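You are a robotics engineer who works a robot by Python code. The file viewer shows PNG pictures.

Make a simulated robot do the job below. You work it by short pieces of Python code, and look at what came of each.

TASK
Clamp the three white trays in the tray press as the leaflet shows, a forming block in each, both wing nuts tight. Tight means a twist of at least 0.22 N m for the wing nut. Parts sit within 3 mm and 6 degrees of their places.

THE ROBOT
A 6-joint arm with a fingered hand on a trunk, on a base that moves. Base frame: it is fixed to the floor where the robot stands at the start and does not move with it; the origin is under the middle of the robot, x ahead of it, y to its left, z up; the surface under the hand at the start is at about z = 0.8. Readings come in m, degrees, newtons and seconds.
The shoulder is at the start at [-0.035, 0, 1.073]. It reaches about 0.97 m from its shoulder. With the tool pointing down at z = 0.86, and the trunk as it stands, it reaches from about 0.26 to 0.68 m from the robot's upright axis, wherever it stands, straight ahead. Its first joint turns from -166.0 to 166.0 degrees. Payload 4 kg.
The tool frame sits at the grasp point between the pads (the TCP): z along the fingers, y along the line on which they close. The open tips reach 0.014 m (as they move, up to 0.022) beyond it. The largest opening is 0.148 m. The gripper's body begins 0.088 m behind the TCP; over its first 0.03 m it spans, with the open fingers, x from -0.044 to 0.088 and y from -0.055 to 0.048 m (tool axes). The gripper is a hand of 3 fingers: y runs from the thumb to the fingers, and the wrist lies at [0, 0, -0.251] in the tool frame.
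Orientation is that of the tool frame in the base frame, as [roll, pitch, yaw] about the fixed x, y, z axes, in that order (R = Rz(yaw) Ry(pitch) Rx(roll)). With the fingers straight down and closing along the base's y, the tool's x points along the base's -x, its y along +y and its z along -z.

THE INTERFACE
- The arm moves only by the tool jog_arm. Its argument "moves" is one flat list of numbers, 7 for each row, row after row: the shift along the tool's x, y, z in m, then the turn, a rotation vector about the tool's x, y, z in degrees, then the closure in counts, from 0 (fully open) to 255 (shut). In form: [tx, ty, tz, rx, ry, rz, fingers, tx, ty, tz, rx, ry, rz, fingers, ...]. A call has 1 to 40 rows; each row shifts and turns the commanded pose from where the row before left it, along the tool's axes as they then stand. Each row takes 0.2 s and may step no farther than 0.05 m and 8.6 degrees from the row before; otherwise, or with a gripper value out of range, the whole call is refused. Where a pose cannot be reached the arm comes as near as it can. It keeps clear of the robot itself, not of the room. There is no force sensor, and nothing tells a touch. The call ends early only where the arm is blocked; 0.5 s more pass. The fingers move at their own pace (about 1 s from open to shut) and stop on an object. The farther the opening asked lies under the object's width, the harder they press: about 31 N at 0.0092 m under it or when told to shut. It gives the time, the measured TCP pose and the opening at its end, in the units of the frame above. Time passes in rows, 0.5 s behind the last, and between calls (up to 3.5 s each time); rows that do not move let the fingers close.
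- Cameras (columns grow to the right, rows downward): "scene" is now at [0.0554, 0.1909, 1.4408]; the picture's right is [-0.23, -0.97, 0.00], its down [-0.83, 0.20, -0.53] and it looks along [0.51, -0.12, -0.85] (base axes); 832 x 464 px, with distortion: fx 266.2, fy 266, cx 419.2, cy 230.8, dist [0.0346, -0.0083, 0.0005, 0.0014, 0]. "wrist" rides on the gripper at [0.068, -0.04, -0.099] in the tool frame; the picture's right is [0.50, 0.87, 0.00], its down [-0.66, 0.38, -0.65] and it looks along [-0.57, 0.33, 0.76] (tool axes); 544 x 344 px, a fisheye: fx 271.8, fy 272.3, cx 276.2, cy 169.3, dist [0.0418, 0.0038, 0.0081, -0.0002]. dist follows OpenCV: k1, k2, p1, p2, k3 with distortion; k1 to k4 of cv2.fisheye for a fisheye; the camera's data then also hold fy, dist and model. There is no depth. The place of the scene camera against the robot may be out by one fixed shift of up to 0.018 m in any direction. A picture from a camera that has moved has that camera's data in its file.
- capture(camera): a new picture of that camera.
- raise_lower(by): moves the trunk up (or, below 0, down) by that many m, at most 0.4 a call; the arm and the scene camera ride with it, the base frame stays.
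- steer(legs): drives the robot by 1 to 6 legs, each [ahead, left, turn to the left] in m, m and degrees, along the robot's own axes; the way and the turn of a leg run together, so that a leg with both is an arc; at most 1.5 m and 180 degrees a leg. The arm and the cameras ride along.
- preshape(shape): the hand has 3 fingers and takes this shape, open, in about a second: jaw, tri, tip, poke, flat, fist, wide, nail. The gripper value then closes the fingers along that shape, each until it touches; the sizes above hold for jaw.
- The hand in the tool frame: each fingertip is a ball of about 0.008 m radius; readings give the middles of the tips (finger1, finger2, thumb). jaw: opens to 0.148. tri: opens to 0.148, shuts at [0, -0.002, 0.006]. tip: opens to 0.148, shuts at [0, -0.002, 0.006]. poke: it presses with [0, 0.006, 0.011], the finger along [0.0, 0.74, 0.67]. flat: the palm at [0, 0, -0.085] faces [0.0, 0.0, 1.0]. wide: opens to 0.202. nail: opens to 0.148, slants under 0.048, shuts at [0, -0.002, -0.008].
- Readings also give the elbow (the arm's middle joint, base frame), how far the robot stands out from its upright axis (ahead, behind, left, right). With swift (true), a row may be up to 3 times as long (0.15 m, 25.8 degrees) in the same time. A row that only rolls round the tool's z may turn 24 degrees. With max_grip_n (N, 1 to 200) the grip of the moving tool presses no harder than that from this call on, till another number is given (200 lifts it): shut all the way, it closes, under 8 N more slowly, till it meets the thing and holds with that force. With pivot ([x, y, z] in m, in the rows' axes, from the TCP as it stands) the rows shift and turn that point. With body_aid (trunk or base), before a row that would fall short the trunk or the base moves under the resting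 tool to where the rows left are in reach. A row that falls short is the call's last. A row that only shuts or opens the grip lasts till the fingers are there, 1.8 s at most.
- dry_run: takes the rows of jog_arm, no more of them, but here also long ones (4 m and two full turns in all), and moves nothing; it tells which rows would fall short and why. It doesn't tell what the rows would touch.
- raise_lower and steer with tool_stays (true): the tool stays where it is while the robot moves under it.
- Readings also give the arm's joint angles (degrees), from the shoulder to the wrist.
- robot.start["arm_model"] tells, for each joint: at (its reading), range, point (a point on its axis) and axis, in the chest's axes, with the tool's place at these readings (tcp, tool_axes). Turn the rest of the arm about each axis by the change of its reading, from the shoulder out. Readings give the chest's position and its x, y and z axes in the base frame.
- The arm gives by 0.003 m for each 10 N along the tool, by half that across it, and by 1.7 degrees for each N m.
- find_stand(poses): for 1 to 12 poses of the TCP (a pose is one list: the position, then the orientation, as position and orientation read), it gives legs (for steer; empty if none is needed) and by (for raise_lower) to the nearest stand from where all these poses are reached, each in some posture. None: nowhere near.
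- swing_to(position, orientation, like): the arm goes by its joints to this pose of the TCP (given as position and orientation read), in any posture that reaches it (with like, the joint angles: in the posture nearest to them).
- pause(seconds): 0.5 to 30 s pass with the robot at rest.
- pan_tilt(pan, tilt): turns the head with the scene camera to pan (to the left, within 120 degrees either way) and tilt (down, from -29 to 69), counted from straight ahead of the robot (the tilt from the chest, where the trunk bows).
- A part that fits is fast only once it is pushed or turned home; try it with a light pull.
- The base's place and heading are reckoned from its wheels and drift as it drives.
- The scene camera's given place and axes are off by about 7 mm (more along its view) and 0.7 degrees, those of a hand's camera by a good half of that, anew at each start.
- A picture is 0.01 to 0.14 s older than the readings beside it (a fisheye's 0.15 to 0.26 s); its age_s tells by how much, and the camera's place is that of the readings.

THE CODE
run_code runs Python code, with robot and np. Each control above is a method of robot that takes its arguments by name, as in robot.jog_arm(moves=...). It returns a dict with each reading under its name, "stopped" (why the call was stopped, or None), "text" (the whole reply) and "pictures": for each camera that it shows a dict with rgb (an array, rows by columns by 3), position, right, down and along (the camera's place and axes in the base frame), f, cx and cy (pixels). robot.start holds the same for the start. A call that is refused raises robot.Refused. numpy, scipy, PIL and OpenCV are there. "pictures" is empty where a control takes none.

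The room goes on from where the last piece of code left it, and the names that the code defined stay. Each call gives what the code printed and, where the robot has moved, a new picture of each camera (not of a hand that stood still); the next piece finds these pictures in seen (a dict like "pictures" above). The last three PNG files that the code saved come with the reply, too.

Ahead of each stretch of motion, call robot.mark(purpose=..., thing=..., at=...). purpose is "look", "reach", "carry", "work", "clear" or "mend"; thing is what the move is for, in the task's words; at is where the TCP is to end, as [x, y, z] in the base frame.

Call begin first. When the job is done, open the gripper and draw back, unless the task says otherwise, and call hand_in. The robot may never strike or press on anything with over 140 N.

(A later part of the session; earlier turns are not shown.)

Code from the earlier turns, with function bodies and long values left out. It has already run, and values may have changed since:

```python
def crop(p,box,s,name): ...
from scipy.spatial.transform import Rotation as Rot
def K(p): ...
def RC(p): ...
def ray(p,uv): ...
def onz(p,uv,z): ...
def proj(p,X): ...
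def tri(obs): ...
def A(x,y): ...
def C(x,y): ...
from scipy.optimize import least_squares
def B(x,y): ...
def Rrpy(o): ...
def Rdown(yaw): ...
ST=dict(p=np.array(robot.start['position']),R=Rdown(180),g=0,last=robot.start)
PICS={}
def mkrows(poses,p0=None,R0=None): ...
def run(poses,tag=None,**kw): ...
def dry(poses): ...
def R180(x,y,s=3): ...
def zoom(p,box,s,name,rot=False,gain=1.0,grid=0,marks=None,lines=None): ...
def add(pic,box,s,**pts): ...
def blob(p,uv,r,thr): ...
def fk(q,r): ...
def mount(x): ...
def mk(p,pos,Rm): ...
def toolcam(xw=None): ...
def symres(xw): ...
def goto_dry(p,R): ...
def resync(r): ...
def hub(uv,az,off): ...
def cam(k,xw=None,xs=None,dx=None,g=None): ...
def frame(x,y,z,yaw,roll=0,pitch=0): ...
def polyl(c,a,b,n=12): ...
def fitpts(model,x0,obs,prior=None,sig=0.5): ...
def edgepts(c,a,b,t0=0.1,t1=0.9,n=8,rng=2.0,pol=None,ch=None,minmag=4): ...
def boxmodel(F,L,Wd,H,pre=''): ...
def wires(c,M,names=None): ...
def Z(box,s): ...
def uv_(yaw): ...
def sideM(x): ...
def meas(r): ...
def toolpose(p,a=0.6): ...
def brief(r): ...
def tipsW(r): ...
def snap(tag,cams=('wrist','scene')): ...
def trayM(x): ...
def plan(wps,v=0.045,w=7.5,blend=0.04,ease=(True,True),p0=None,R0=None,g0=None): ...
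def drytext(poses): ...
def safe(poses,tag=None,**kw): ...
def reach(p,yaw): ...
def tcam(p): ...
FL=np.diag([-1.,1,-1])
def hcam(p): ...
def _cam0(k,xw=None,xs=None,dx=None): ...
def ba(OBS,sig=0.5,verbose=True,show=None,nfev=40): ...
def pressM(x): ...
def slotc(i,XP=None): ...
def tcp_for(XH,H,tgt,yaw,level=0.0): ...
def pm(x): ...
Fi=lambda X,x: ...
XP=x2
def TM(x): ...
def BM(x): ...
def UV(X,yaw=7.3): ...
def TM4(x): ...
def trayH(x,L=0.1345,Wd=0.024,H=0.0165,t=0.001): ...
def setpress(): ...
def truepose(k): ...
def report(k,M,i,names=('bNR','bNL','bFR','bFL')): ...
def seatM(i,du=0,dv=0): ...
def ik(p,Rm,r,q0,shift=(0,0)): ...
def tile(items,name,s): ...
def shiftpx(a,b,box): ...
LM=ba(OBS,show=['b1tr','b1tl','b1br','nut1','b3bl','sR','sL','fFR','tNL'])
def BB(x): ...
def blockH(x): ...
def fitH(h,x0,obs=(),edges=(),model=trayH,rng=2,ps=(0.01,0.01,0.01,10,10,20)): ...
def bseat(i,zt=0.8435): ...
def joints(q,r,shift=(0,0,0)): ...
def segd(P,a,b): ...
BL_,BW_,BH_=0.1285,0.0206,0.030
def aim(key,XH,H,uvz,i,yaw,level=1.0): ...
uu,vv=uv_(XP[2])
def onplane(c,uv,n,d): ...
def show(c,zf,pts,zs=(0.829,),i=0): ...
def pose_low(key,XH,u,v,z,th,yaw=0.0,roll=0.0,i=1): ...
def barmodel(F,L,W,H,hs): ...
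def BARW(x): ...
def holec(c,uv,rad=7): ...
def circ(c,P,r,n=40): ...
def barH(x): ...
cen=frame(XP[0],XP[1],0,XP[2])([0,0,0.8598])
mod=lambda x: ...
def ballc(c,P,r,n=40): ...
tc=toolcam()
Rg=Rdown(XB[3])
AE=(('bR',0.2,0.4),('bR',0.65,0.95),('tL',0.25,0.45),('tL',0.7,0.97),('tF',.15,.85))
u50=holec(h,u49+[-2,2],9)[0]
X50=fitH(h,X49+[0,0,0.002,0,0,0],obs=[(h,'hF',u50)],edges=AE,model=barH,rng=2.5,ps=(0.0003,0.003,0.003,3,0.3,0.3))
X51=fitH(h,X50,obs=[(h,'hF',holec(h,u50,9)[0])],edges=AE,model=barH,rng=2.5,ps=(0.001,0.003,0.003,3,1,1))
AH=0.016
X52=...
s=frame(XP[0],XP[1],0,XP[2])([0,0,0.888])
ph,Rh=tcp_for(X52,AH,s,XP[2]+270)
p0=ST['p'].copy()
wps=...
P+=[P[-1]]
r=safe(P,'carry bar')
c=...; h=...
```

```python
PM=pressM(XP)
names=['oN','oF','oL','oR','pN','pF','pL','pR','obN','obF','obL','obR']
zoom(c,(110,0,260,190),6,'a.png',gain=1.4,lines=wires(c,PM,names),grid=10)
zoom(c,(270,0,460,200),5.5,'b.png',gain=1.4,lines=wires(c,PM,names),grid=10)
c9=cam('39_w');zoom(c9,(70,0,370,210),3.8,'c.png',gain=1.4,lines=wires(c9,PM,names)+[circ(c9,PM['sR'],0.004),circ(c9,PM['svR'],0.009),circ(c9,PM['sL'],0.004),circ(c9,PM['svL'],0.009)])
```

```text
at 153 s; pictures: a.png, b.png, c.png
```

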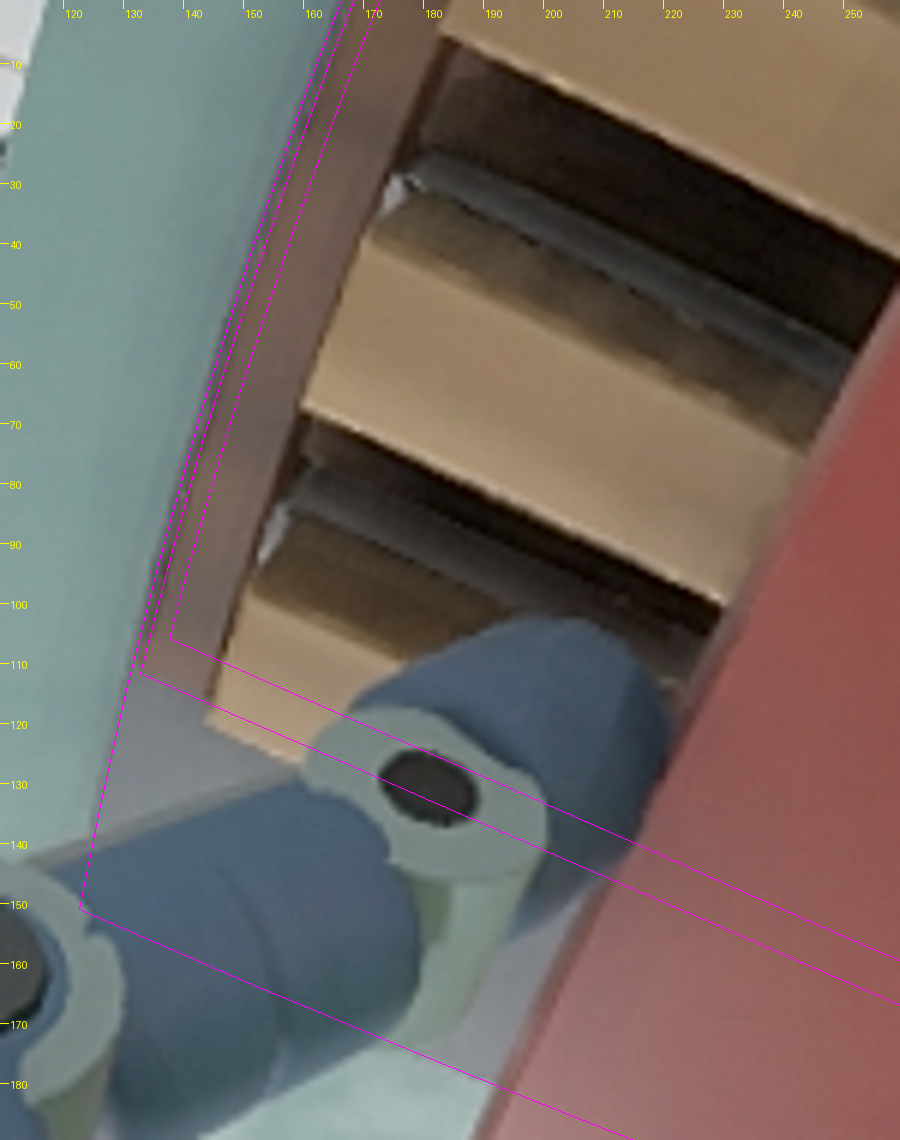

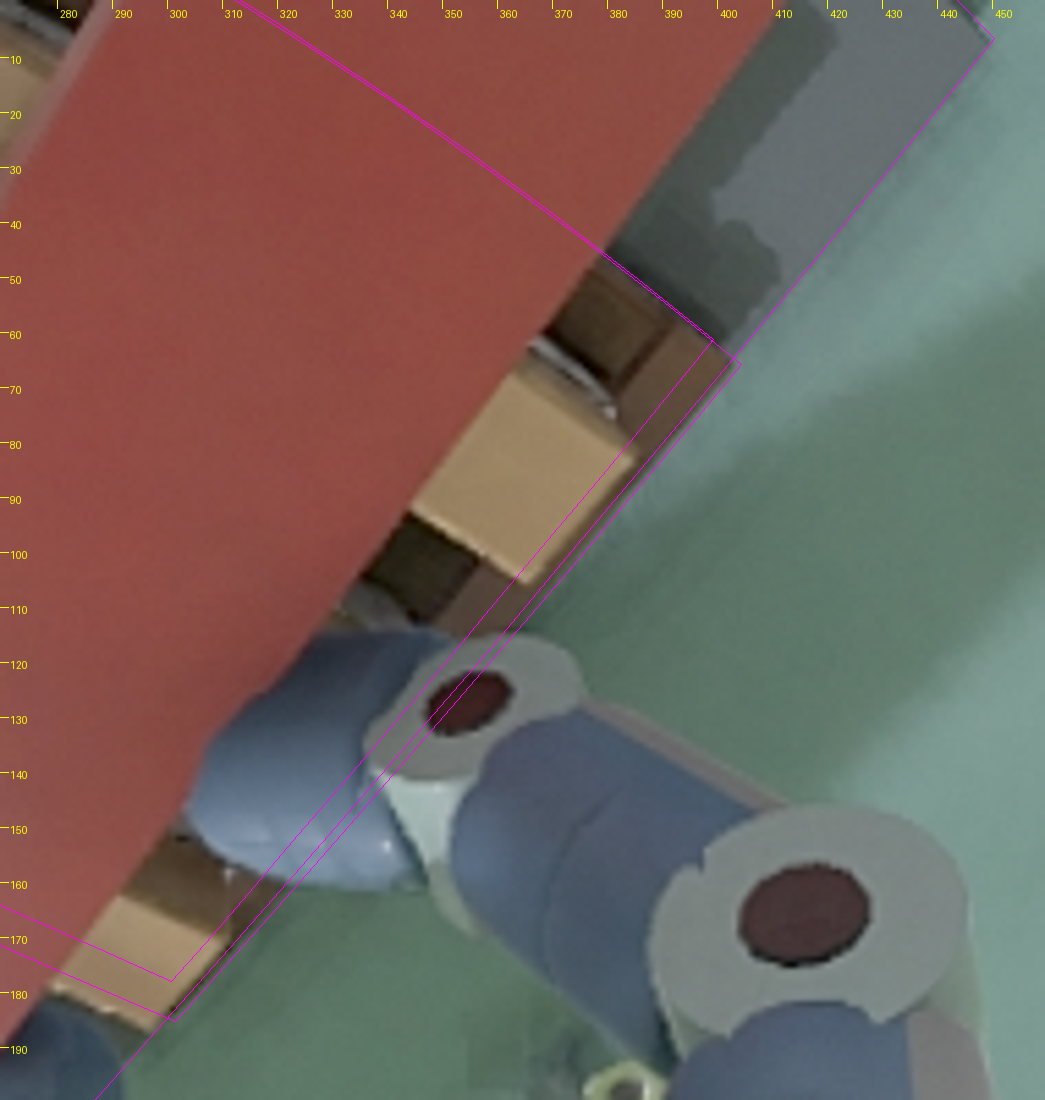

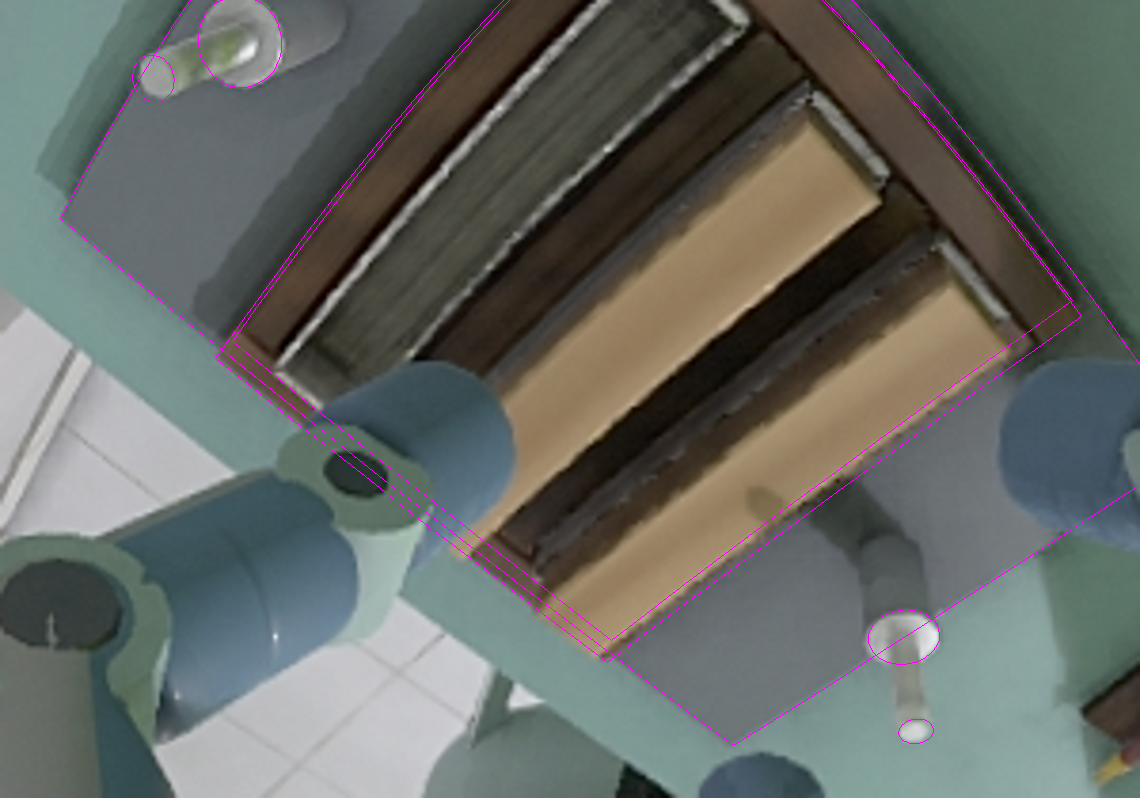

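```python
def fullM(x):
    xp=XP.copy();xp[:3]=x[:3];xp[8],xp[9],xp[10],xp[11]=x[3:7];M=pressM(xp);F=frame(x[0],x[1],0,x[2])
    for j,(i,nm) in enumerate(((-1,'BR'),(0,'BM'),(1,'BL'))):
        s=F([x[7+3*j],i*XP[6]+x[8+3*j],0]);M.update(boxmodel(frame(s[0],s[1],x[16],x[2]+x[9+3*j]),BL_,BW_,BH_,nm))
    for j,(s,sn) in enumerate(((-1,'R'),(1,'L'))):
        for nm,z,rad in (('s',x[21],x[23]),('sv',x[22],x[24])):
            C=F([x[17+2*j],s*0.1+x[18+2*j],z]);M[nm+sn]=C
            for a in range(0,360,20):
                e=np.array([np.cos(np.radians(a+x[2])),np.sin(np.radians(a+x[2])),0]);t=np.array([-e[1],e[0],0])
                M[f'{nm}{sn}{a}']=(C+rad*e-0.001*t,C+rad*e+0.001*t)
    return M
xf0=np.r_[XP[:3],XP[8:12],np.zeros(9),0.8448,np.zeros(4),0.8767,0.8444,0.0038,0.009]
xfs=np.r_[.002,.002,.5,[.001]*4,[.001,.001,.5]*3,.001,[.0002]*4,.001,.001,.0003,.0005]
EE={'53_w':[('pN',.12,.62),('pF',.8,.98),('pL',.94,.985),('oL',.86,.98),('oF',.72,.97),('BMtN',.15,.85),('BMtR',.03,.35),('BRtN',.15,.85),('BRtF',.15,.85),('BRtR',.02,.07),('BRtR',.88,.97),('BLtR',.03,.38),('BLtR',.87,.97),('BLtF',.15,.85)],
 '39_w':[('pN',.03,.2),('pN',.8,.97),('pR',.03,.5),('pL',.03,.2),('oL',.03,.5),('oF',.05,.7),('BMtR',.05,.95),('BRtR',.05,.95),('BRtN',.15,.85)],
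 '43_w':[('pL',.1,.7),('oL',.45,.85),('oF',.05,.7),('pF',.1,.5),('BMtR',.7,.97),('BRtR',.02,.2),('BRtR',.65,.97),('BRtN',.15,.85),('BMtF',.15,.85),('BRtF',.15,.85)],
 '32_w':[('pR',.2,.95),('pL',.05,.2),('pL',.7,.95),('pN',.75,.97),('pF',.75,.97),('oR',.05,.45),('oN',.5,.95),('BRtL',.05,.95),('BRtF',.15,.85)]}
ST_={'39_w':['R','L'],'43_w':['L'],'32_w':['R']}
xf=xf0.copy();DX={k:np.zeros(6) for k in EE}
for it in range(2):
    M=fullM(xf);ob=[]
    for k,es in EE.items():
        cc=cam(k,dx=DX[k])
        for n,a,b in es: ob+=[(k,n,u) for u in edgepts(cc,*M[n],t0=a,t1=b,n=4 if b-a>0.2 else 2,rng=1.5)]
        for sn in ST_.get(k,[]):
            dv=Fi(np.array(cc['position']),XP)-Fi(M['s'+sn],XP);az=np.degrees(np.arctan2(dv[1],dv[0]))
            for a in range(0,360,20):
                da=abs((a-az+180)%360-180)
                if da>95: ob+=[(k,f's{sn}{a}',u) for u in edgepts(cc,*M[f's{sn}{a}'],t0=.5,t1=.5,n=1,rng=1.5)]
                if da<135: ob+=[(k,f'sv{sn}{a}',u) for u in edgepts(cc,*M[f'sv{sn}{a}'],t0=.5,t1=.5,n=1,rng=1.5)]
    ks=list(EE);UVs={k:np.array([u for k_,n,u in ob if k_==k]) for k in ks};NS={k:[n for k_,n,u in ob if k_==k] for k in ks}
    def f(y):
        M=fullM(y[:25]);res=[]
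        for j,k in enumerate(ks):
            d=y[25+6*j:31+6*j];cc=cam(k,dx=d);o=np.array(cc['position']);E_=np.array([M[n] for n in NS[k]])
            nn=np.cross(E_[:,0]-o,E_[:,1]-o);nn/=np.linalg.norm(nn,axis=1)[:,None];res.append((ray(cc,UVs[k])*nn).sum(1)*cc['f']/0.4)
        for j in range(len(ks)): d=y[25+6*j:31+6*j];res+=[d[:3]/0.0007,d[3:]/np.radians(0.15)]
        res.append((y[:25]-xf0)/xfs);return np.concatenate(res)
    s=least_squares(f,np.r_[xf,np.ravel([DX[k] for k in ks])],loss='soft_l1',x_scale=np.r_[xfs,np.tile([.001]*3+[.002]*3,len(ks))])
    xf=s.x[:25]
    for j,k in enumerate(ks): DX[k]=s.x[25+6*j:31+6*j]
print(xf-xf0,xf[16],xf[21:25]);print('rms',np.sqrt((s.fun[:len(ob)]**2).mean())*0.4,len(ob))
for k in ks: print(k,DX[k][:3]*1000,np.degrees(DX[k][3:]))
i0=0
for k in ks:
    rr=s.fun[i0:i0+len(NS[k])]*0.4;i0+=len(NS[k]);print(k,{n:round(float(np.mean([r_ for r_,m in zip(rr,NS[k]) if m==n])),1) for n in dict.fromkeys(NS[k]) if n[0]!='s'})
```

```text
[-0.0003  0.0001 -0.1735  0.0002  0.0005  0.0009 -0.0001  0.0009 -0.0005
  0.1834  0.0006  0.0002 -0.238  -0.0002  0.0001 -0.0135 -0.0005  0.
  0.      0.0001 -0.0002 -0.0004  0.0009 -0.     -0.0001] 0.844309597541541 [0.8763 0.8453 0.0038 0.0089]
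rms 0.2552619055714842 210
53_w [0.3082 0.3647 0.9999] [-0.0388  0.0174  0.0124]
39_w [-0.227   0.0754  0.5723] [ 0.0608 -0.0676  0.058 ]
43_w [0.4669 0.1375 0.4963] [-0.0108 -0.0516 -0.0256]
32_w [-0.5325 -0.8675 -1.5057] [-0.0005  0.1001 -0.0101]
53_w {'pN': 0.2, 'pF': 0.6, 'pL': -0.4, 'oL': -0.0, 'oF': -0.3, 'BMtN': -0.1, 'BMtR': -0.1, 'BRtN': 0.2, 'BRtF': -0.1, 'BRtR': 0.3, 'BLtR': -0.0, 'BLtF': -0.0}
39_w {'pN': -0.2, 'pR': -0.1, 'pL': -0.1, 'oL': 0.3, 'oF': 0.7, 'BMtR': -0.0, 'BRtR': -0.1, 'BRtN': -0.0}
43_w {'pL': 0.1, 'oL': -0.2, 'oF': -0.1, 'pF': -0.3, 'BMtR': 0.1, 'BRtR': -0.0, 'BRtN': 0.0, 'BMtF': 0.1, 'BRtF': -0.0}
32_w {'pR': -0.1, 'pL': 0.1, 'pN': -0.1, 'pF': 0.2, 'oR': -0.0, 'oN': -0.1, 'BRtL': -0.5, 'BRtF': -0.1}
at 153 s; pictures: none, as the robot has not moved
```

```python
for k in DX: PICS[k]['dx']=DX[k]
XP[:3]=xf[:3];XP[8:12]=xf[3:7];FM=fullM(xf)
for n in ('sR','sL','svR','svL'): LM[n]=FM[n]
def refine(key,es,pts=(),sp=0.0007,sr=0.15,M=None,rng=1.5,verbose=True):
    M=FM if M is None else M;d=np.zeros(6)
    for it in range(3):
        cc=cam(key,dx=d);ob=[]
        for n,a,b in es: ob+=[(n,u) for u in edgepts(cc,*M[n],t0=a,t1=b,n=4 if b-a>0.2 else 2,rng=rng)]
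        U=np.array([u for n,u in ob]);E_=np.array([M[n] for n,u in ob])
        def f(d):
            cc=cam(key,dx=d);o=np.array(cc['position']);nn=np.cross(E_[:,0]-o,E_[:,1]-o);nn/=np.linalg.norm(nn,axis=1)[:,None]
            res=[(ray(cc,U)*nn).sum(1)*cc['f']/0.4]+[(proj(cc,P)-u)/0.3 for P,u in pts]
            return np.concatenate(res+[d[:3]/sp,d[3:]/np.radians(sr)])
        s=least_squares(f,d,loss='soft_l1',x_scale=0.001);d=s.x
    PICS[key]['dx']=d
    if verbose: print(key,'dx',np.round(d[:3]*1000,2),np.round(np.degrees(d[3:]),2),'rms',np.sqrt((s.fun[:len(ob)]**2).mean()).round(2)*0.4,{n:round(float(np.mean([r_ for r_,(m,_) in zip(s.fun*0.4,ob) if m==n])),1) for n in dict.fromkeys(m for m,_ in ob)})
    return d
SE=[('pN',.03,.2),('pN',.8,.97),('pR',.03,.45),('pL',.03,.4),('BRtN',.2,.8),('BMtN',.2,.8),('BLtN',.2,.8),('BRtL',.03,.35),('BMtL',.03,.25),('BLtL',.03,.35),('BRtR',.03,.35),('BMtR',.03,.25),('BLtR',.03,.35)]
refine('46_s',SE+[('pR',.7,.97),('pL',.7,.97),('pF',.03,.2),('BRtF',.2,.8),('BMtF',.2,.8),('BLtF',.2,.8)],sp=0.003,sr=0.25)
refine('53_s',SE,sp=0.003,sr=0.25)
c6=cam('46_s');cs=cam('53_s')
zoom(c6,(440,240,465,268),30,'a.png',lines=[circ(c6,FM['sL'],0.004),circ(c6,FM['svL'],0.009)])
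zoom(c6,(515,300,543,328),30,'b.png',lines=[circ(c6,FM['sR'],0.004),circ(c6,FM['svR'],0.009)])
def barfit(kw,ks,x0,useS=True):
    h=hcam(PICS[kw]);tp,tR=truepose(kw);RH=tR*Rot.from_matrix(FL);x=np.array(x0,float)
    cs=cam(ks) if useS else None
    if useS: cs=mk(cs,RH.inv().apply(np.array(cs['position'])-tp),RH.inv().as_matrix()@RC(cs))
    for it in range(3):
        M=barH(x);ob=[]
        for n,a,b in AE: ob+=[(h,n,u) for u in edgepts(h,*M[n],t0=a,t1=b,n=4,rng=2.5 if it else 4,ch=[1,-1,0])]
        ob+=[(h,'hF',holec(h,proj(h,M['hF']),9)[0])]*2
        if useS:
            for n in ('hF','hN'): ob+=[(cs,n,holec(cs,proj(cs,M[n]),4)[0])]*4
        x,sd,res=fitpts(barH,x,ob,prior=(np.array(x0,float),[.002,.003,.003,3,3,3]))
    print('bar',x,sd,'res',np.round(res[:-6],1)[::2])
    M=barH(x);Ro=Rot.from_euler('xyz',[x[4],x[5],x[3]],degrees=True)
    for n,sn in (('hF','sR'),('hN','sL')):
        b=tp+RH.apply(M[n]+Ro.apply([0,0,-AH]));t=tp+RH.apply(M[n]);print(n,'bottom-stud mm',np.round((Fi(b,XP)-Fi(FM[sn],XP))*1000,2),'top',np.round((Fi(t,XP)-Fi(FM[sn],XP))*1000,2))
    return x
X53w=barfit('53_w','53_s',X52,False)
X53=barfit('53_w','53_s',X53w,True)
h=hcam(PICS['53_w']);zoom(h,(150,200,250,285),10,'c.png',gain=1.2,lines=wires(h,barH(X53),['tR','tL','tF','bR']),marks=[proj(h,barH(X53)['hF'])])
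```

```text
46_s dx [-0.34  1.81 -0.17] [0.02 0.09 0.02] rms 0.284 {'pN': -0.8, 'pR': -0.3, 'pL': 0.1, 'BRtN': 0.1, 'BMtN': -0.0, 'BLtN': 0.1, 'BRtL': -0.0, 'BMtL': -0.2, 'BLtL': -0.2, 'BRtR': 0.1, 'BMtR': 0.3, 'BLtR': 0.3, 'BRtF': 0.1, 'BMtF': 0.1, 'BLtF': 0.1}
53_s dx [-1.26  1.57  0.1 ] [ 0.04 -0.02  0.04] rms 0.30400000000000005 {'pN': -0.6, 'pR': -0.3, 'pL': 0.0, 'BRtN': 0.2, 'BMtN': 0.1, 'BLtN': 0.2, 'BRtL': -0.0, 'BMtL': -0.2, 'BLtL': -0.2, 'BRtR': 0.1, 'BMtR': 0.4, 'BLtR': 0.2}
bar [ 0.0008 -0.0084  0.0006  0.5949  0.2585 -1.588 ] [0.0012 0.0003 0.0005 0.127  0.9683 0.3244] res [-0.2 -0.3 -0.   0.1 -0.2 -0.1  0.  -0.1  0.1 -0.2 -0.  -0. ]
hF bottom-stud mm [ 2.44  0.03 14.15] top [ 2.42  0.52 30.14]
hN bottom-stud mm [-0.16  0.2   8.07] top [-0.17  0.69 24.06]
bar [-0.0008 -0.0087  0.0015  0.6556  0.0724 -1.5295] [0.0004 0.0003 0.0005 0.1302 0.899  0.273 ] res [ 0.1 -0.2 -0.   0.   0.1  0.2  0.1  0.1 -0.1 -0.1 -0.1  0.2  0.2  0.2
  0.2  0.5  0.5  0.5  0.5]
hF bottom-stud mm [ 2.2   1.59 14.92] top [ 2.24  2.06 30.91]
hN bottom-stud mm [-0.61  1.77  9.04] top [-0.57  2.24 25.04]
at 153 s; pictures: a.png, b.png, c.png
```

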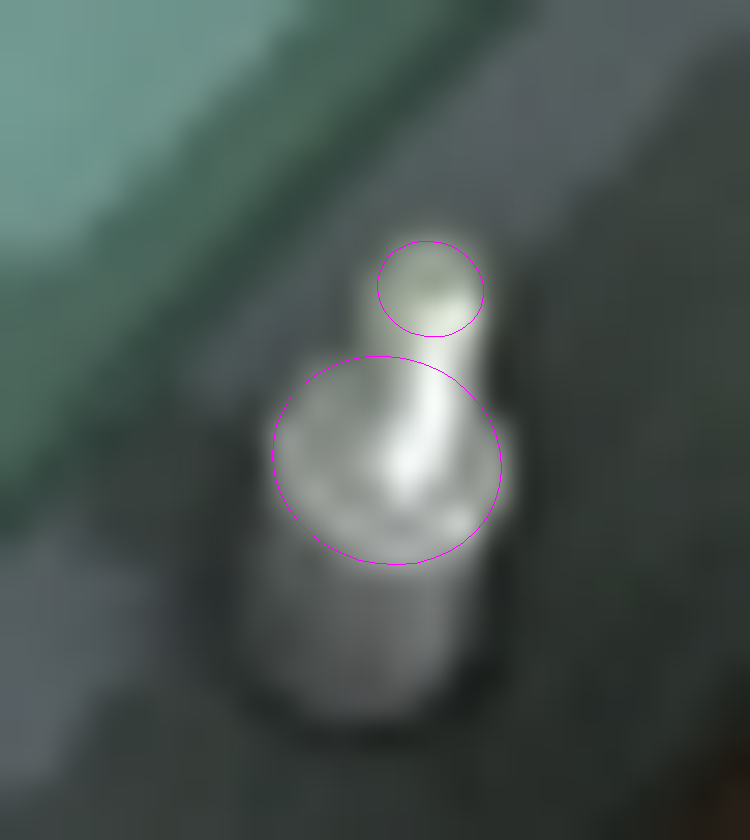

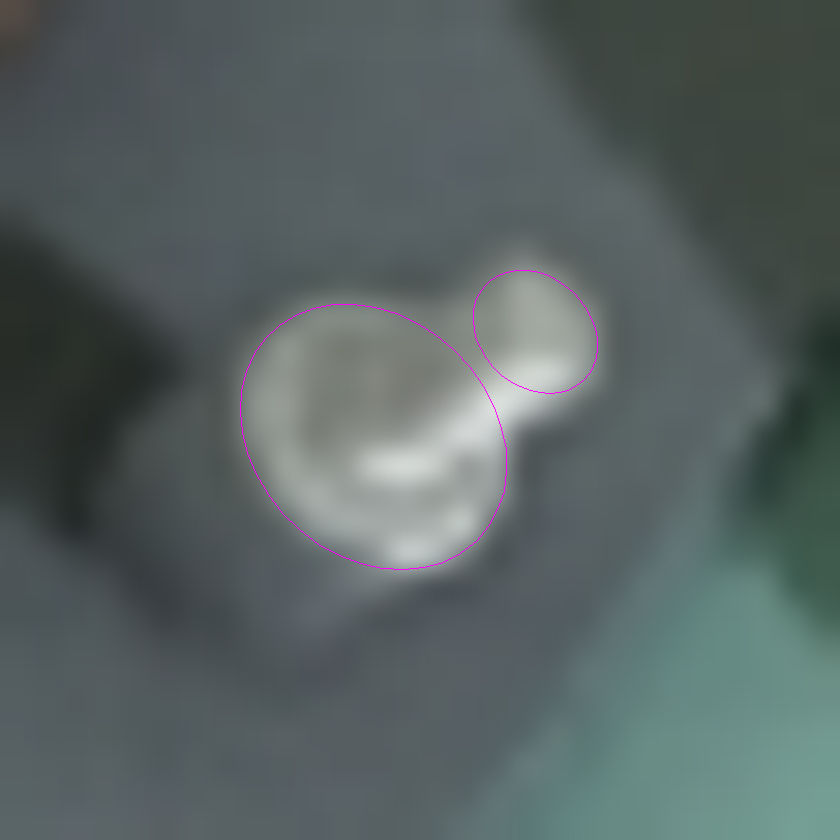

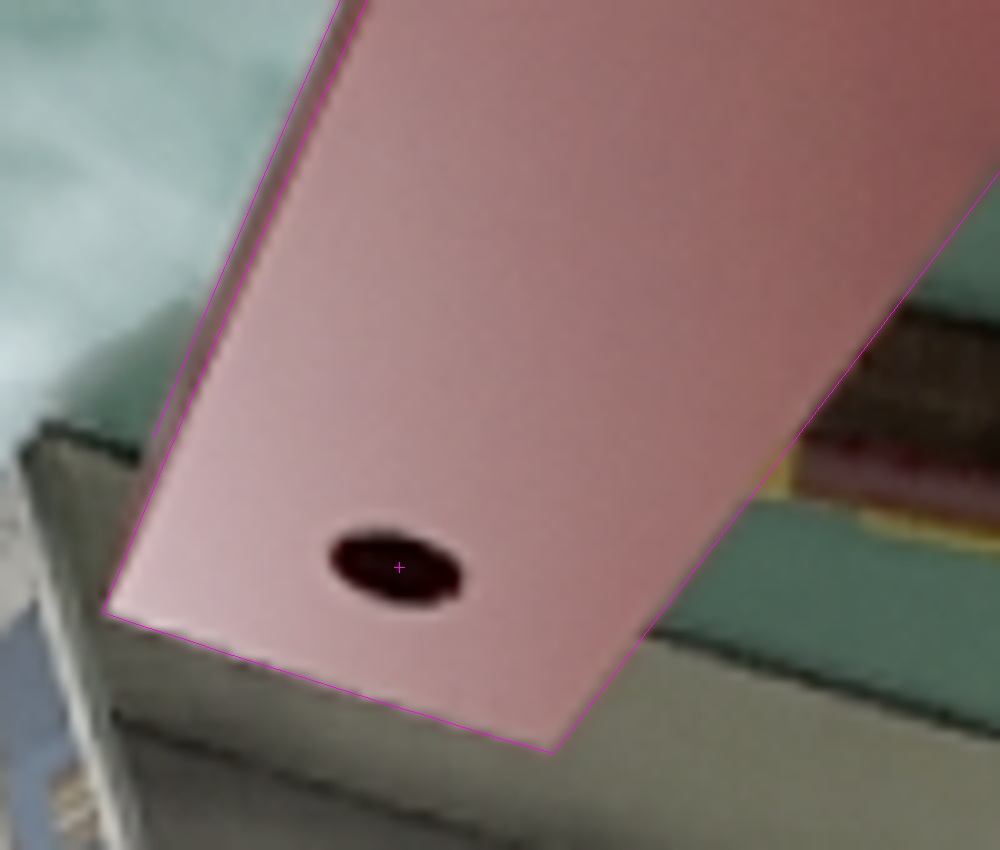

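```python
def aimbar(key,X,z,du=0,dv=0,yaw=0):
    tgt=np.r_[((FM['sR']+FM['sL'])/2)[:2],z]+du*uu+dv*vv;d=FM['sL']-FM['sR'];yw=np.degrees(np.arctan2(d[1],d[0]))+180+yaw
    p,R=tcp_for(X,AH,tgt,yw,1.0);tp,tR=truepose(key);pc,Rc=PICS[key]['cmd']
    return p-(tp-pc),(tR*Rc.inv()).inv()*R
uu,vv=uv_(XP[2])
p1,R1=aimbar('53_w',X53,0.8795)
print(p1-ST['p'],R1.as_euler('xyz',degrees=True))
P=plan([(p1,R1,None)],v=0.004,w=1.0,ease=(False,True));P+=[P[-1]];print(len(P))
r=safe(P,'bar over');snap('54')
WE=[('pN',.12,.62),('pF',.8,.98),('oL',.86,.98),('oF',.72,.97),('BMtN',.15,.85),('BMtR',.03,.3),('BRtN',.15,.85),('BRtF',.15,.85),('BRtR',.02,.07),('BRtR',.9,.97),('BLtR',.05,.33),('BLtR',.9,.97),('BLtF',.15,.85)]
refine('54_w',WE,rng=2);refine('54_s',SE,sp=0.003,sr=0.25)
X54=barfit('54_w','54_s',X53,True)
c=cam('54_w');h=hcam(PICS['54_w'])
zoom(h,(100,0,470,290),3,'a.png',gain=1.3,lines=wires(h,barH(X54),['tR','tL','tF'])+wires(c,FM,[n for n,_,_ in WE]))
zoom(cam('54_s'),(425,220,565,335),7,'b.png',gain=1.3)
```

```text
[-0.0006 -0.0023 -0.0088] [179.8516  -1.6887  96.1526]
4
t 153.9 stop None pos [0.2661 0.444  0.8926] ori [179.8  -1.6  96.4] open 0.0464 q [-28.9, 9.7, 0.0, 129.6, -7.2, 31.2, 53.0]
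   err mm [-0.4  0.1 -0.8] deg [-0.1 -0.   0.2] tips [[0.0216, 0.015, 0.0055], [-0.023, 0.0143, 0.0043], [-0.0001, -0.0331, 0.0057]] chest [0.0139, 0.132, 1.0775]
54_w dx [0.34 0.25 0.86] [-0.14  0.11  0.08] rms 0.268 {'pN': 0.3, 'pF': 0.6, 'oL': -0.0, 'oF': -0.3, 'BMtN': -0.1, 'BMtR': -0.1, 'BRtN': 0.1, 'BRtF': -0.2, 'BRtR': 0.3, 'BLtR': 0.0, 'BLtF': 0.0}
54_s dx [-1.17  1.38 -0.29] [ 0.06 -0.02  0.02] rms 0.30000000000000004 {'pN': -0.7, 'pR': -0.3, 'pL': 0.1, 'BRtN': 0.2, 'BMtN': 0.1, 'BLtN': 0.2, 'BRtL': -0.1, 'BMtL': -0.2, 'BLtL': -0.2, 'BRtR': 0.1, 'BMtR': 0.3, 'BLtR': 0.2}
bar [-0.0007 -0.008  -0.0017 -0.2431 -0.8053 -2.9965] [0.0004 0.0003 0.0005 0.132  1.1099 0.2975] res [-0.1  0.5  0.   0.2  0.3  0.  -0.2 -0.3 -0.2  0.5  0.5 -0.3 -0.3 -0.3
 -0.3 -0.3 -0.3 -0.3 -0.3]
hF bottom-stud mm [-0.35 -0.83  2.53] top [-0.13 -0.4  18.52]
hN bottom-stud mm [ 1.57 -0.63 -2.9 ] top [ 1.79 -0.2  13.09]
at 154 s; pictures: scene, wrist, a.png, b.png
```

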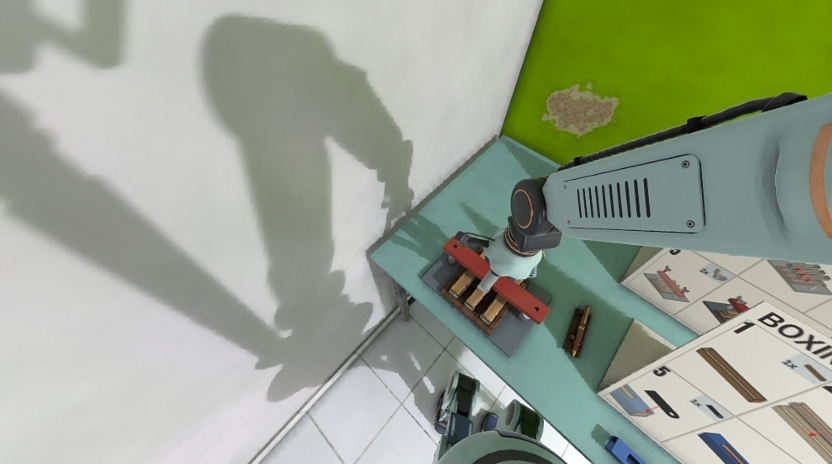

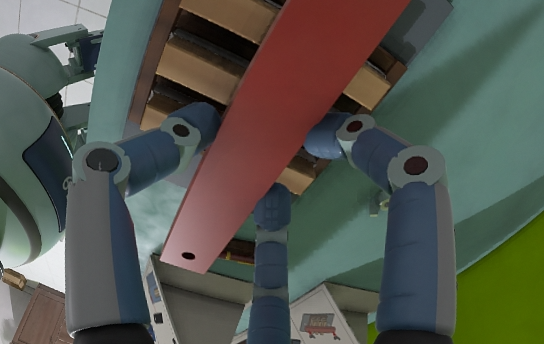

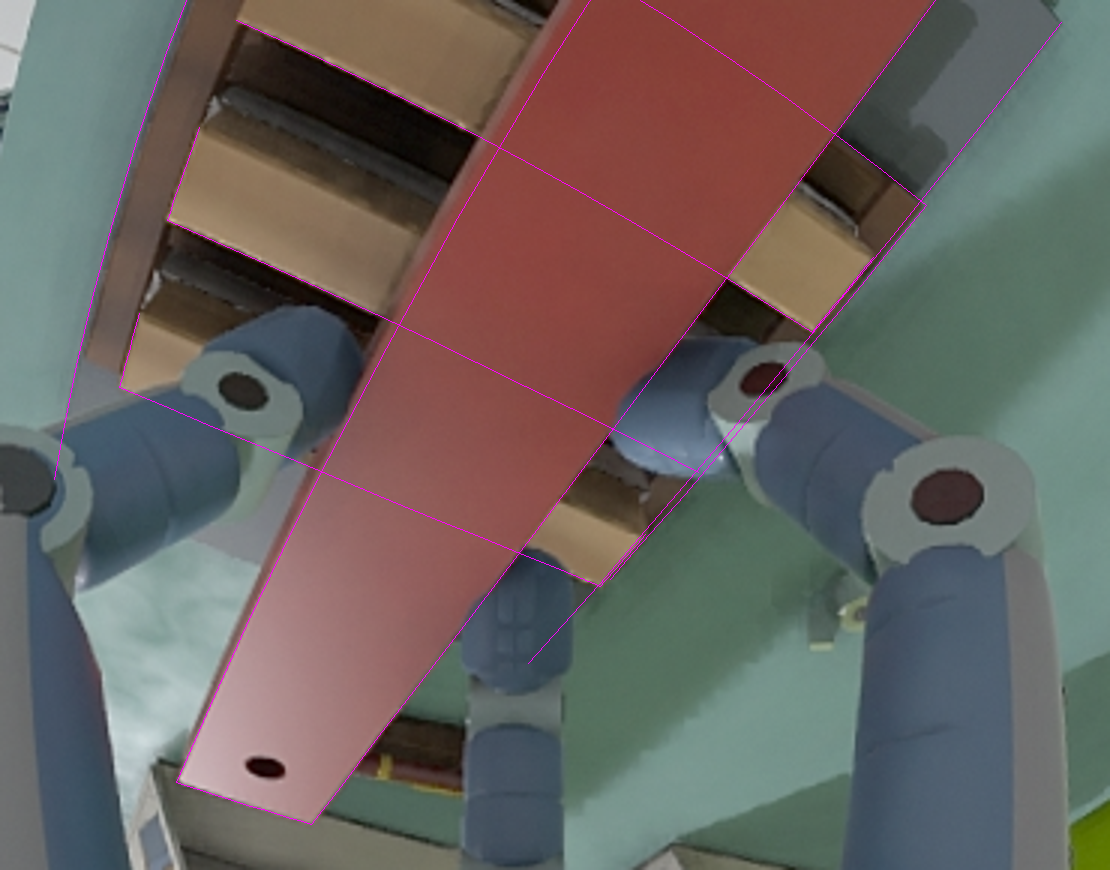

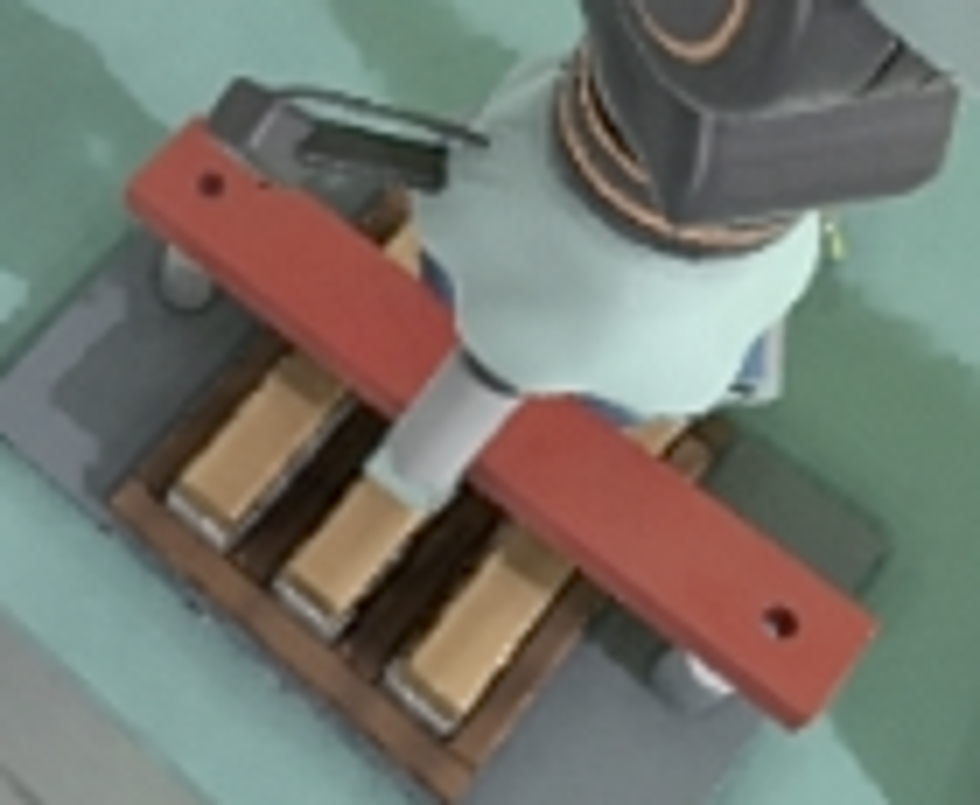

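```python
zoom(h,(200,0,330,130),8,'a.png',gain=1.2,lines=wires(h,barH(X54),['tR','bR']))
h3=hcam(PICS['53_w']);zoom(h3,(200,0,330,130),8,'b.png',gain=1.2,lines=wires(h3,barH(X53),['tR','bR']))
zoom(h,(150,170,290,285),8,'c.png',gain=1.2,lines=wires(h,barH(X54),['tR','bR','tL','tF']))
```

```text
at 154 s; pictures: a.png, b.png, c.png
```

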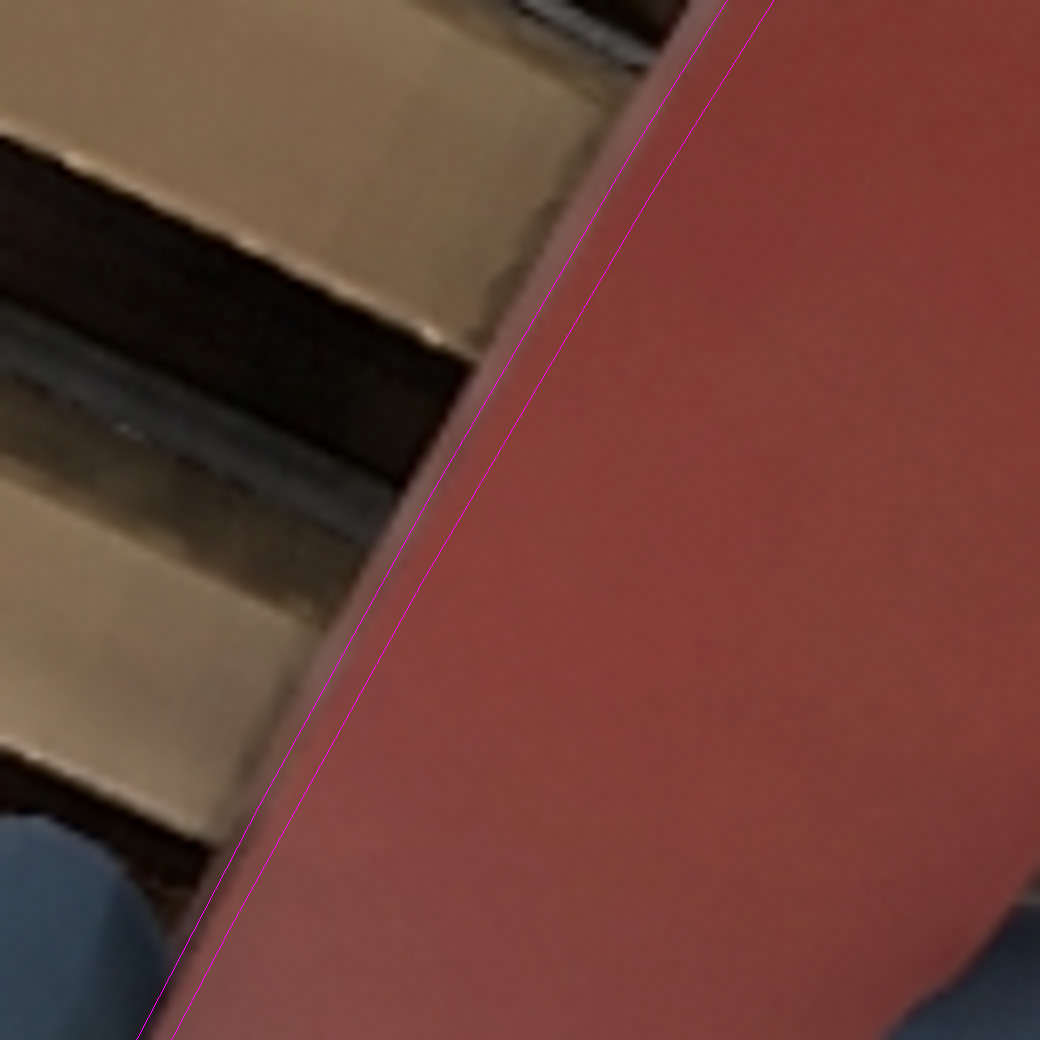

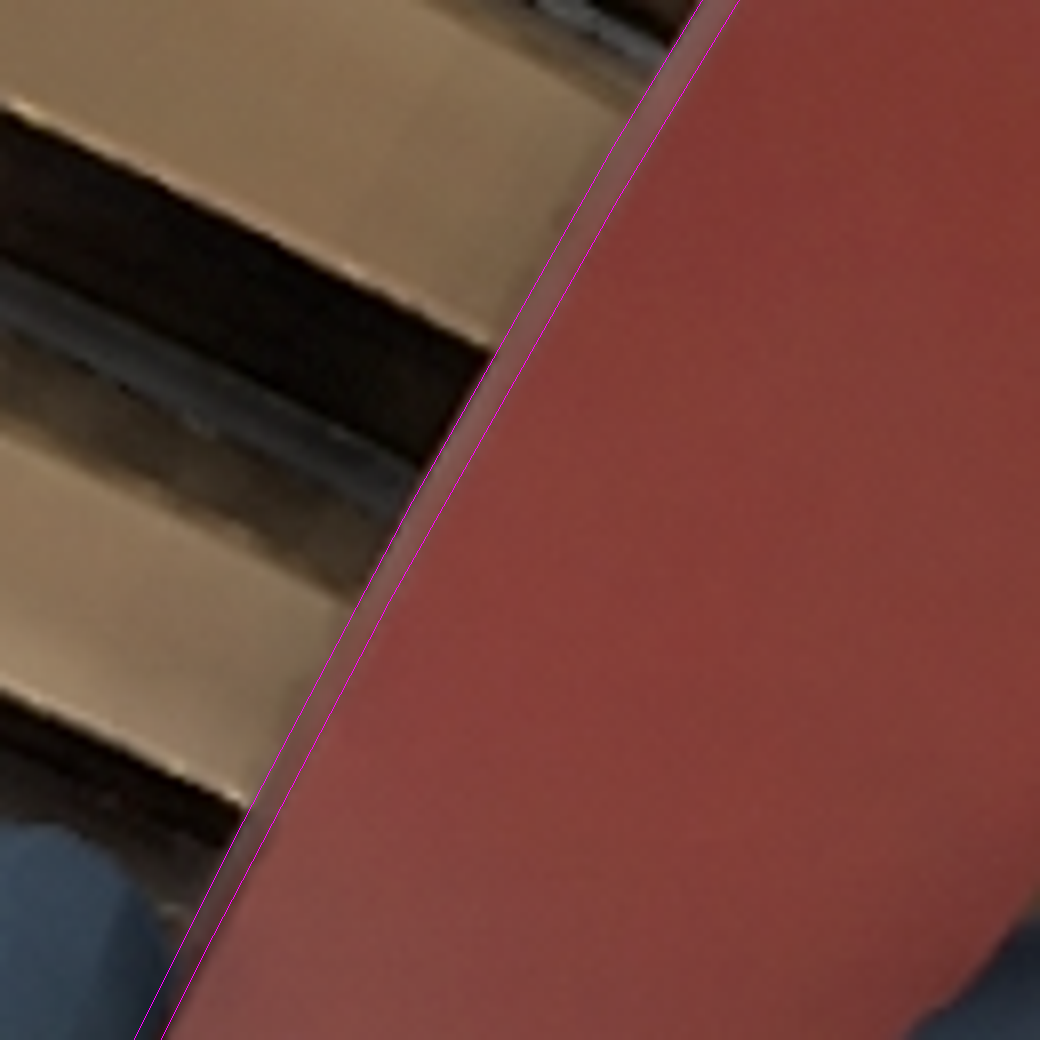

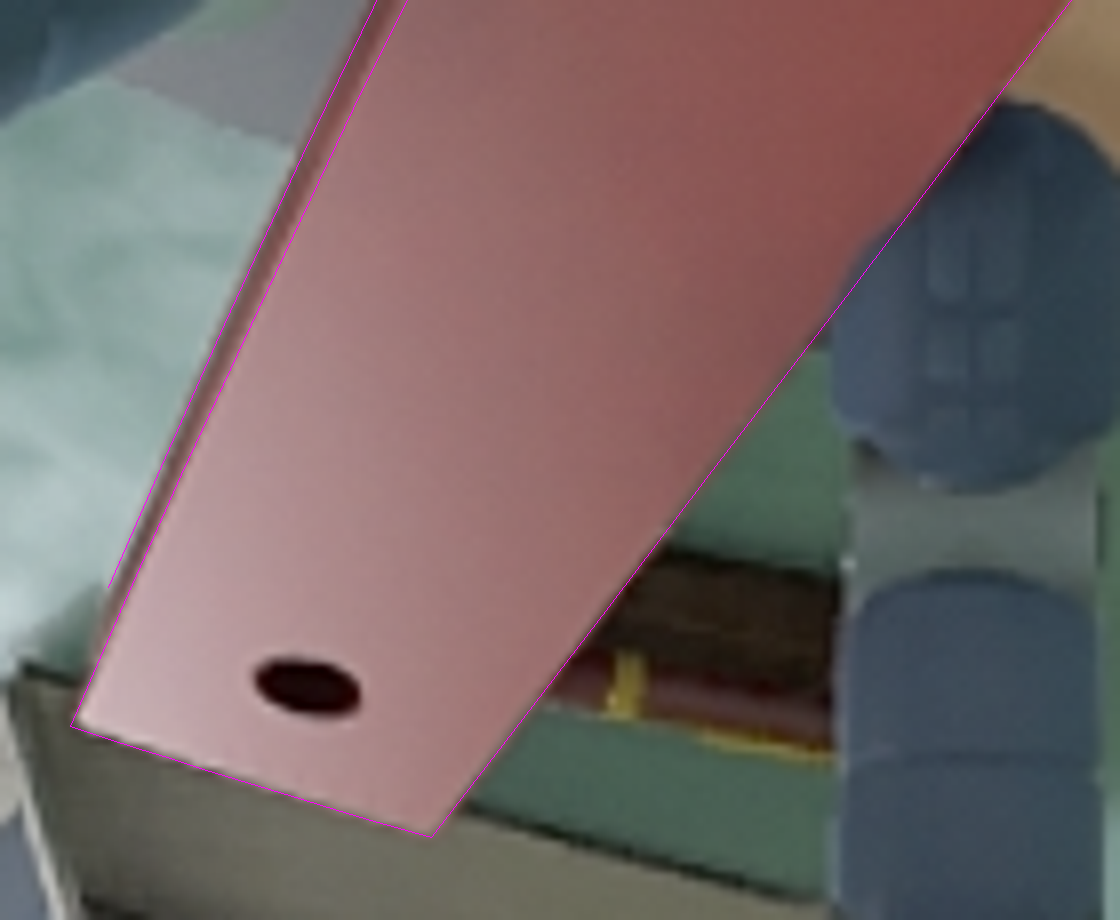

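```python
def barfit(kw,ks,x0,useS=True,ini=None):
    h=hcam(PICS[kw]);tp,tR=truepose(kw);RH=tR*Rot.from_matrix(FL);x=np.array(x0 if ini is None else ini,float)
    if useS: cs=cam(ks);cs=mk(cs,RH.inv().apply(np.array(cs['position'])-tp),RH.inv().as_matrix()@RC(cs))
    for it in range(4):
        M=barH(x);ob=[];tg=[]
        for n,a,b,ch,rg in (('tR',.22,.42,[1,-1,0],1.8),('tR',.7,.95,None,1.5),('bR',.25,.45,[1,0,0],1.3),('bR',.68,.9,[0,1,0],1.3),('tL',.25,.37,[1,-1,0],2.5),('tL',.7,.97,[1,-1,0],2.5),('tF',.15,.85,[1,0,0],2.5)):
            if it==0 and n=='bR': continue
            pts=edgepts(h,*M[n],t0=a,t1=b,n=5,rng=rg+(1 if it==0 and n!='tR' else 0),ch=ch);ob+=[(h,n,u) for u in pts];tg+=[n+str(a)]*len(pts)
        ob+=[(h,'hF',holec(h,proj(h,M['hF']),9)[0])]*2;tg+=['hw']*4
        if useS:
            for n in ('hF','hN'): ob+=[(cs,n,holec(cs,proj(cs,M[n]),4)[0])]*4;tg+=['s'+n]*8
        x,sd,res=fitpts(barH,x,ob,prior=(np.array(x0,float),[.002,.003,.003,3,3,3]))
    print('bar',x,sd);print({t:np.round([r_ for r_,t_ in zip(res,tg) if t_==t][:5 if t[0] in 'tb' else 2],1).tolist() for t in dict.fromkeys(tg)})
    M=barH(x);Ro=Rot.from_euler('xyz',[x[4],x[5],x[3]],degrees=True)
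    for n,sn in (('hF','sR'),('hN','sL')):
        b=tp+RH.apply(M[n]+Ro.apply([0,0,-AH]));t=tp+RH.apply(M[n]);print(n,'bottom-stud mm',np.round((Fi(b,XP)-Fi(FM[sn],XP))*1000,2),'top',np.round((Fi(t,XP)-Fi(FM[sn],XP))*1000,2))
    return x
X53=barfit('53_w','53_s',X53)
X54=barfit('54_w','54_s',X53,ini=X53+[0,-0.0007,0,-0.1,0,0])
zoom(h,(200,0,430,130),4.8,'a.png',gain=1.2,lines=wires(h,barH(X54),['tR','bR','tL']))
zoom(h,(150,170,290,285),8,'c.png',gain=1.2,lines=wires(h,barH(X54),['tR','bR','tL','tF']))
```

```text
bar [-0.0008 -0.0085  0.0013  0.6378 -0.5114 -1.6214] [0.0004 0.0001 0.0003 0.0662 0.4251 0.1623]
{'tR0.22': [-0.0, 0.1, 0.2, 0.2], 'tR0.7': [-0.3, -0.3, -0.3, -0.2, -0.2], 'bR0.25': [-0.0, -0.7, 0.1, 0.0], 'bR0.68': [0.1, 0.0, -0.2, -0.0, 0.0], 'tL0.25': [0.0, 0.3, 0.1, 0.1, 0.0], 'tL0.7': [0.2, 0.1, 0.1, 0.1, 0.2], 'tF0.15': [-0.2, -0.1, 0.0, -0.0, 0.0], 'hw': [0.4, -0.1], 'shF': [-0.1, 0.2], 'shN': [-0.1, 0.5]}
hF bottom-stud mm [ 2.17  1.6  14.88] top [ 2.37  2.1  30.87]
hN bottom-stud mm [-0.58  1.77  8.68] top [-0.37  2.27 24.67]
bar [-0.0005 -0.0091  0.0008  0.453  -0.4256 -1.6434] [0.0004 0.0001 0.0003 0.0641 0.4175 0.1678]
{'tR0.22': [0.1, 0.3, 0.2, 0.1], 'tR0.7': [-0.4, -0.3, -0.3, -0.1, -0.1], 'bR0.25': [-0.2, -0.2, -0.1, 0.0], 'bR0.68': [-0.1, -0.0, 0.1, 0.1, 0.0], 'tL0.25': [0.1, 0.2, 0.2, 0.0, 0.0], 'tL0.7': [0.1, -0.0, 0.3, 0.0, 0.1], 'tF0.15': [-0.1, 0.0, -0.0, -0.0, 0.1], 'hw': [0.4, 0.0], 'shF': [-0.1, 0.4], 'shN': [-0.7, 0.7]}
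hF bottom-stud mm [-0.21 -0.73  2.62] top [-0.1  -0.67 18.62]
hN bottom-stud mm [-0.71 -0.45  1.91] top [-0.61 -0.39 17.91]
at 154 s; pictures: a.png, c.png
```

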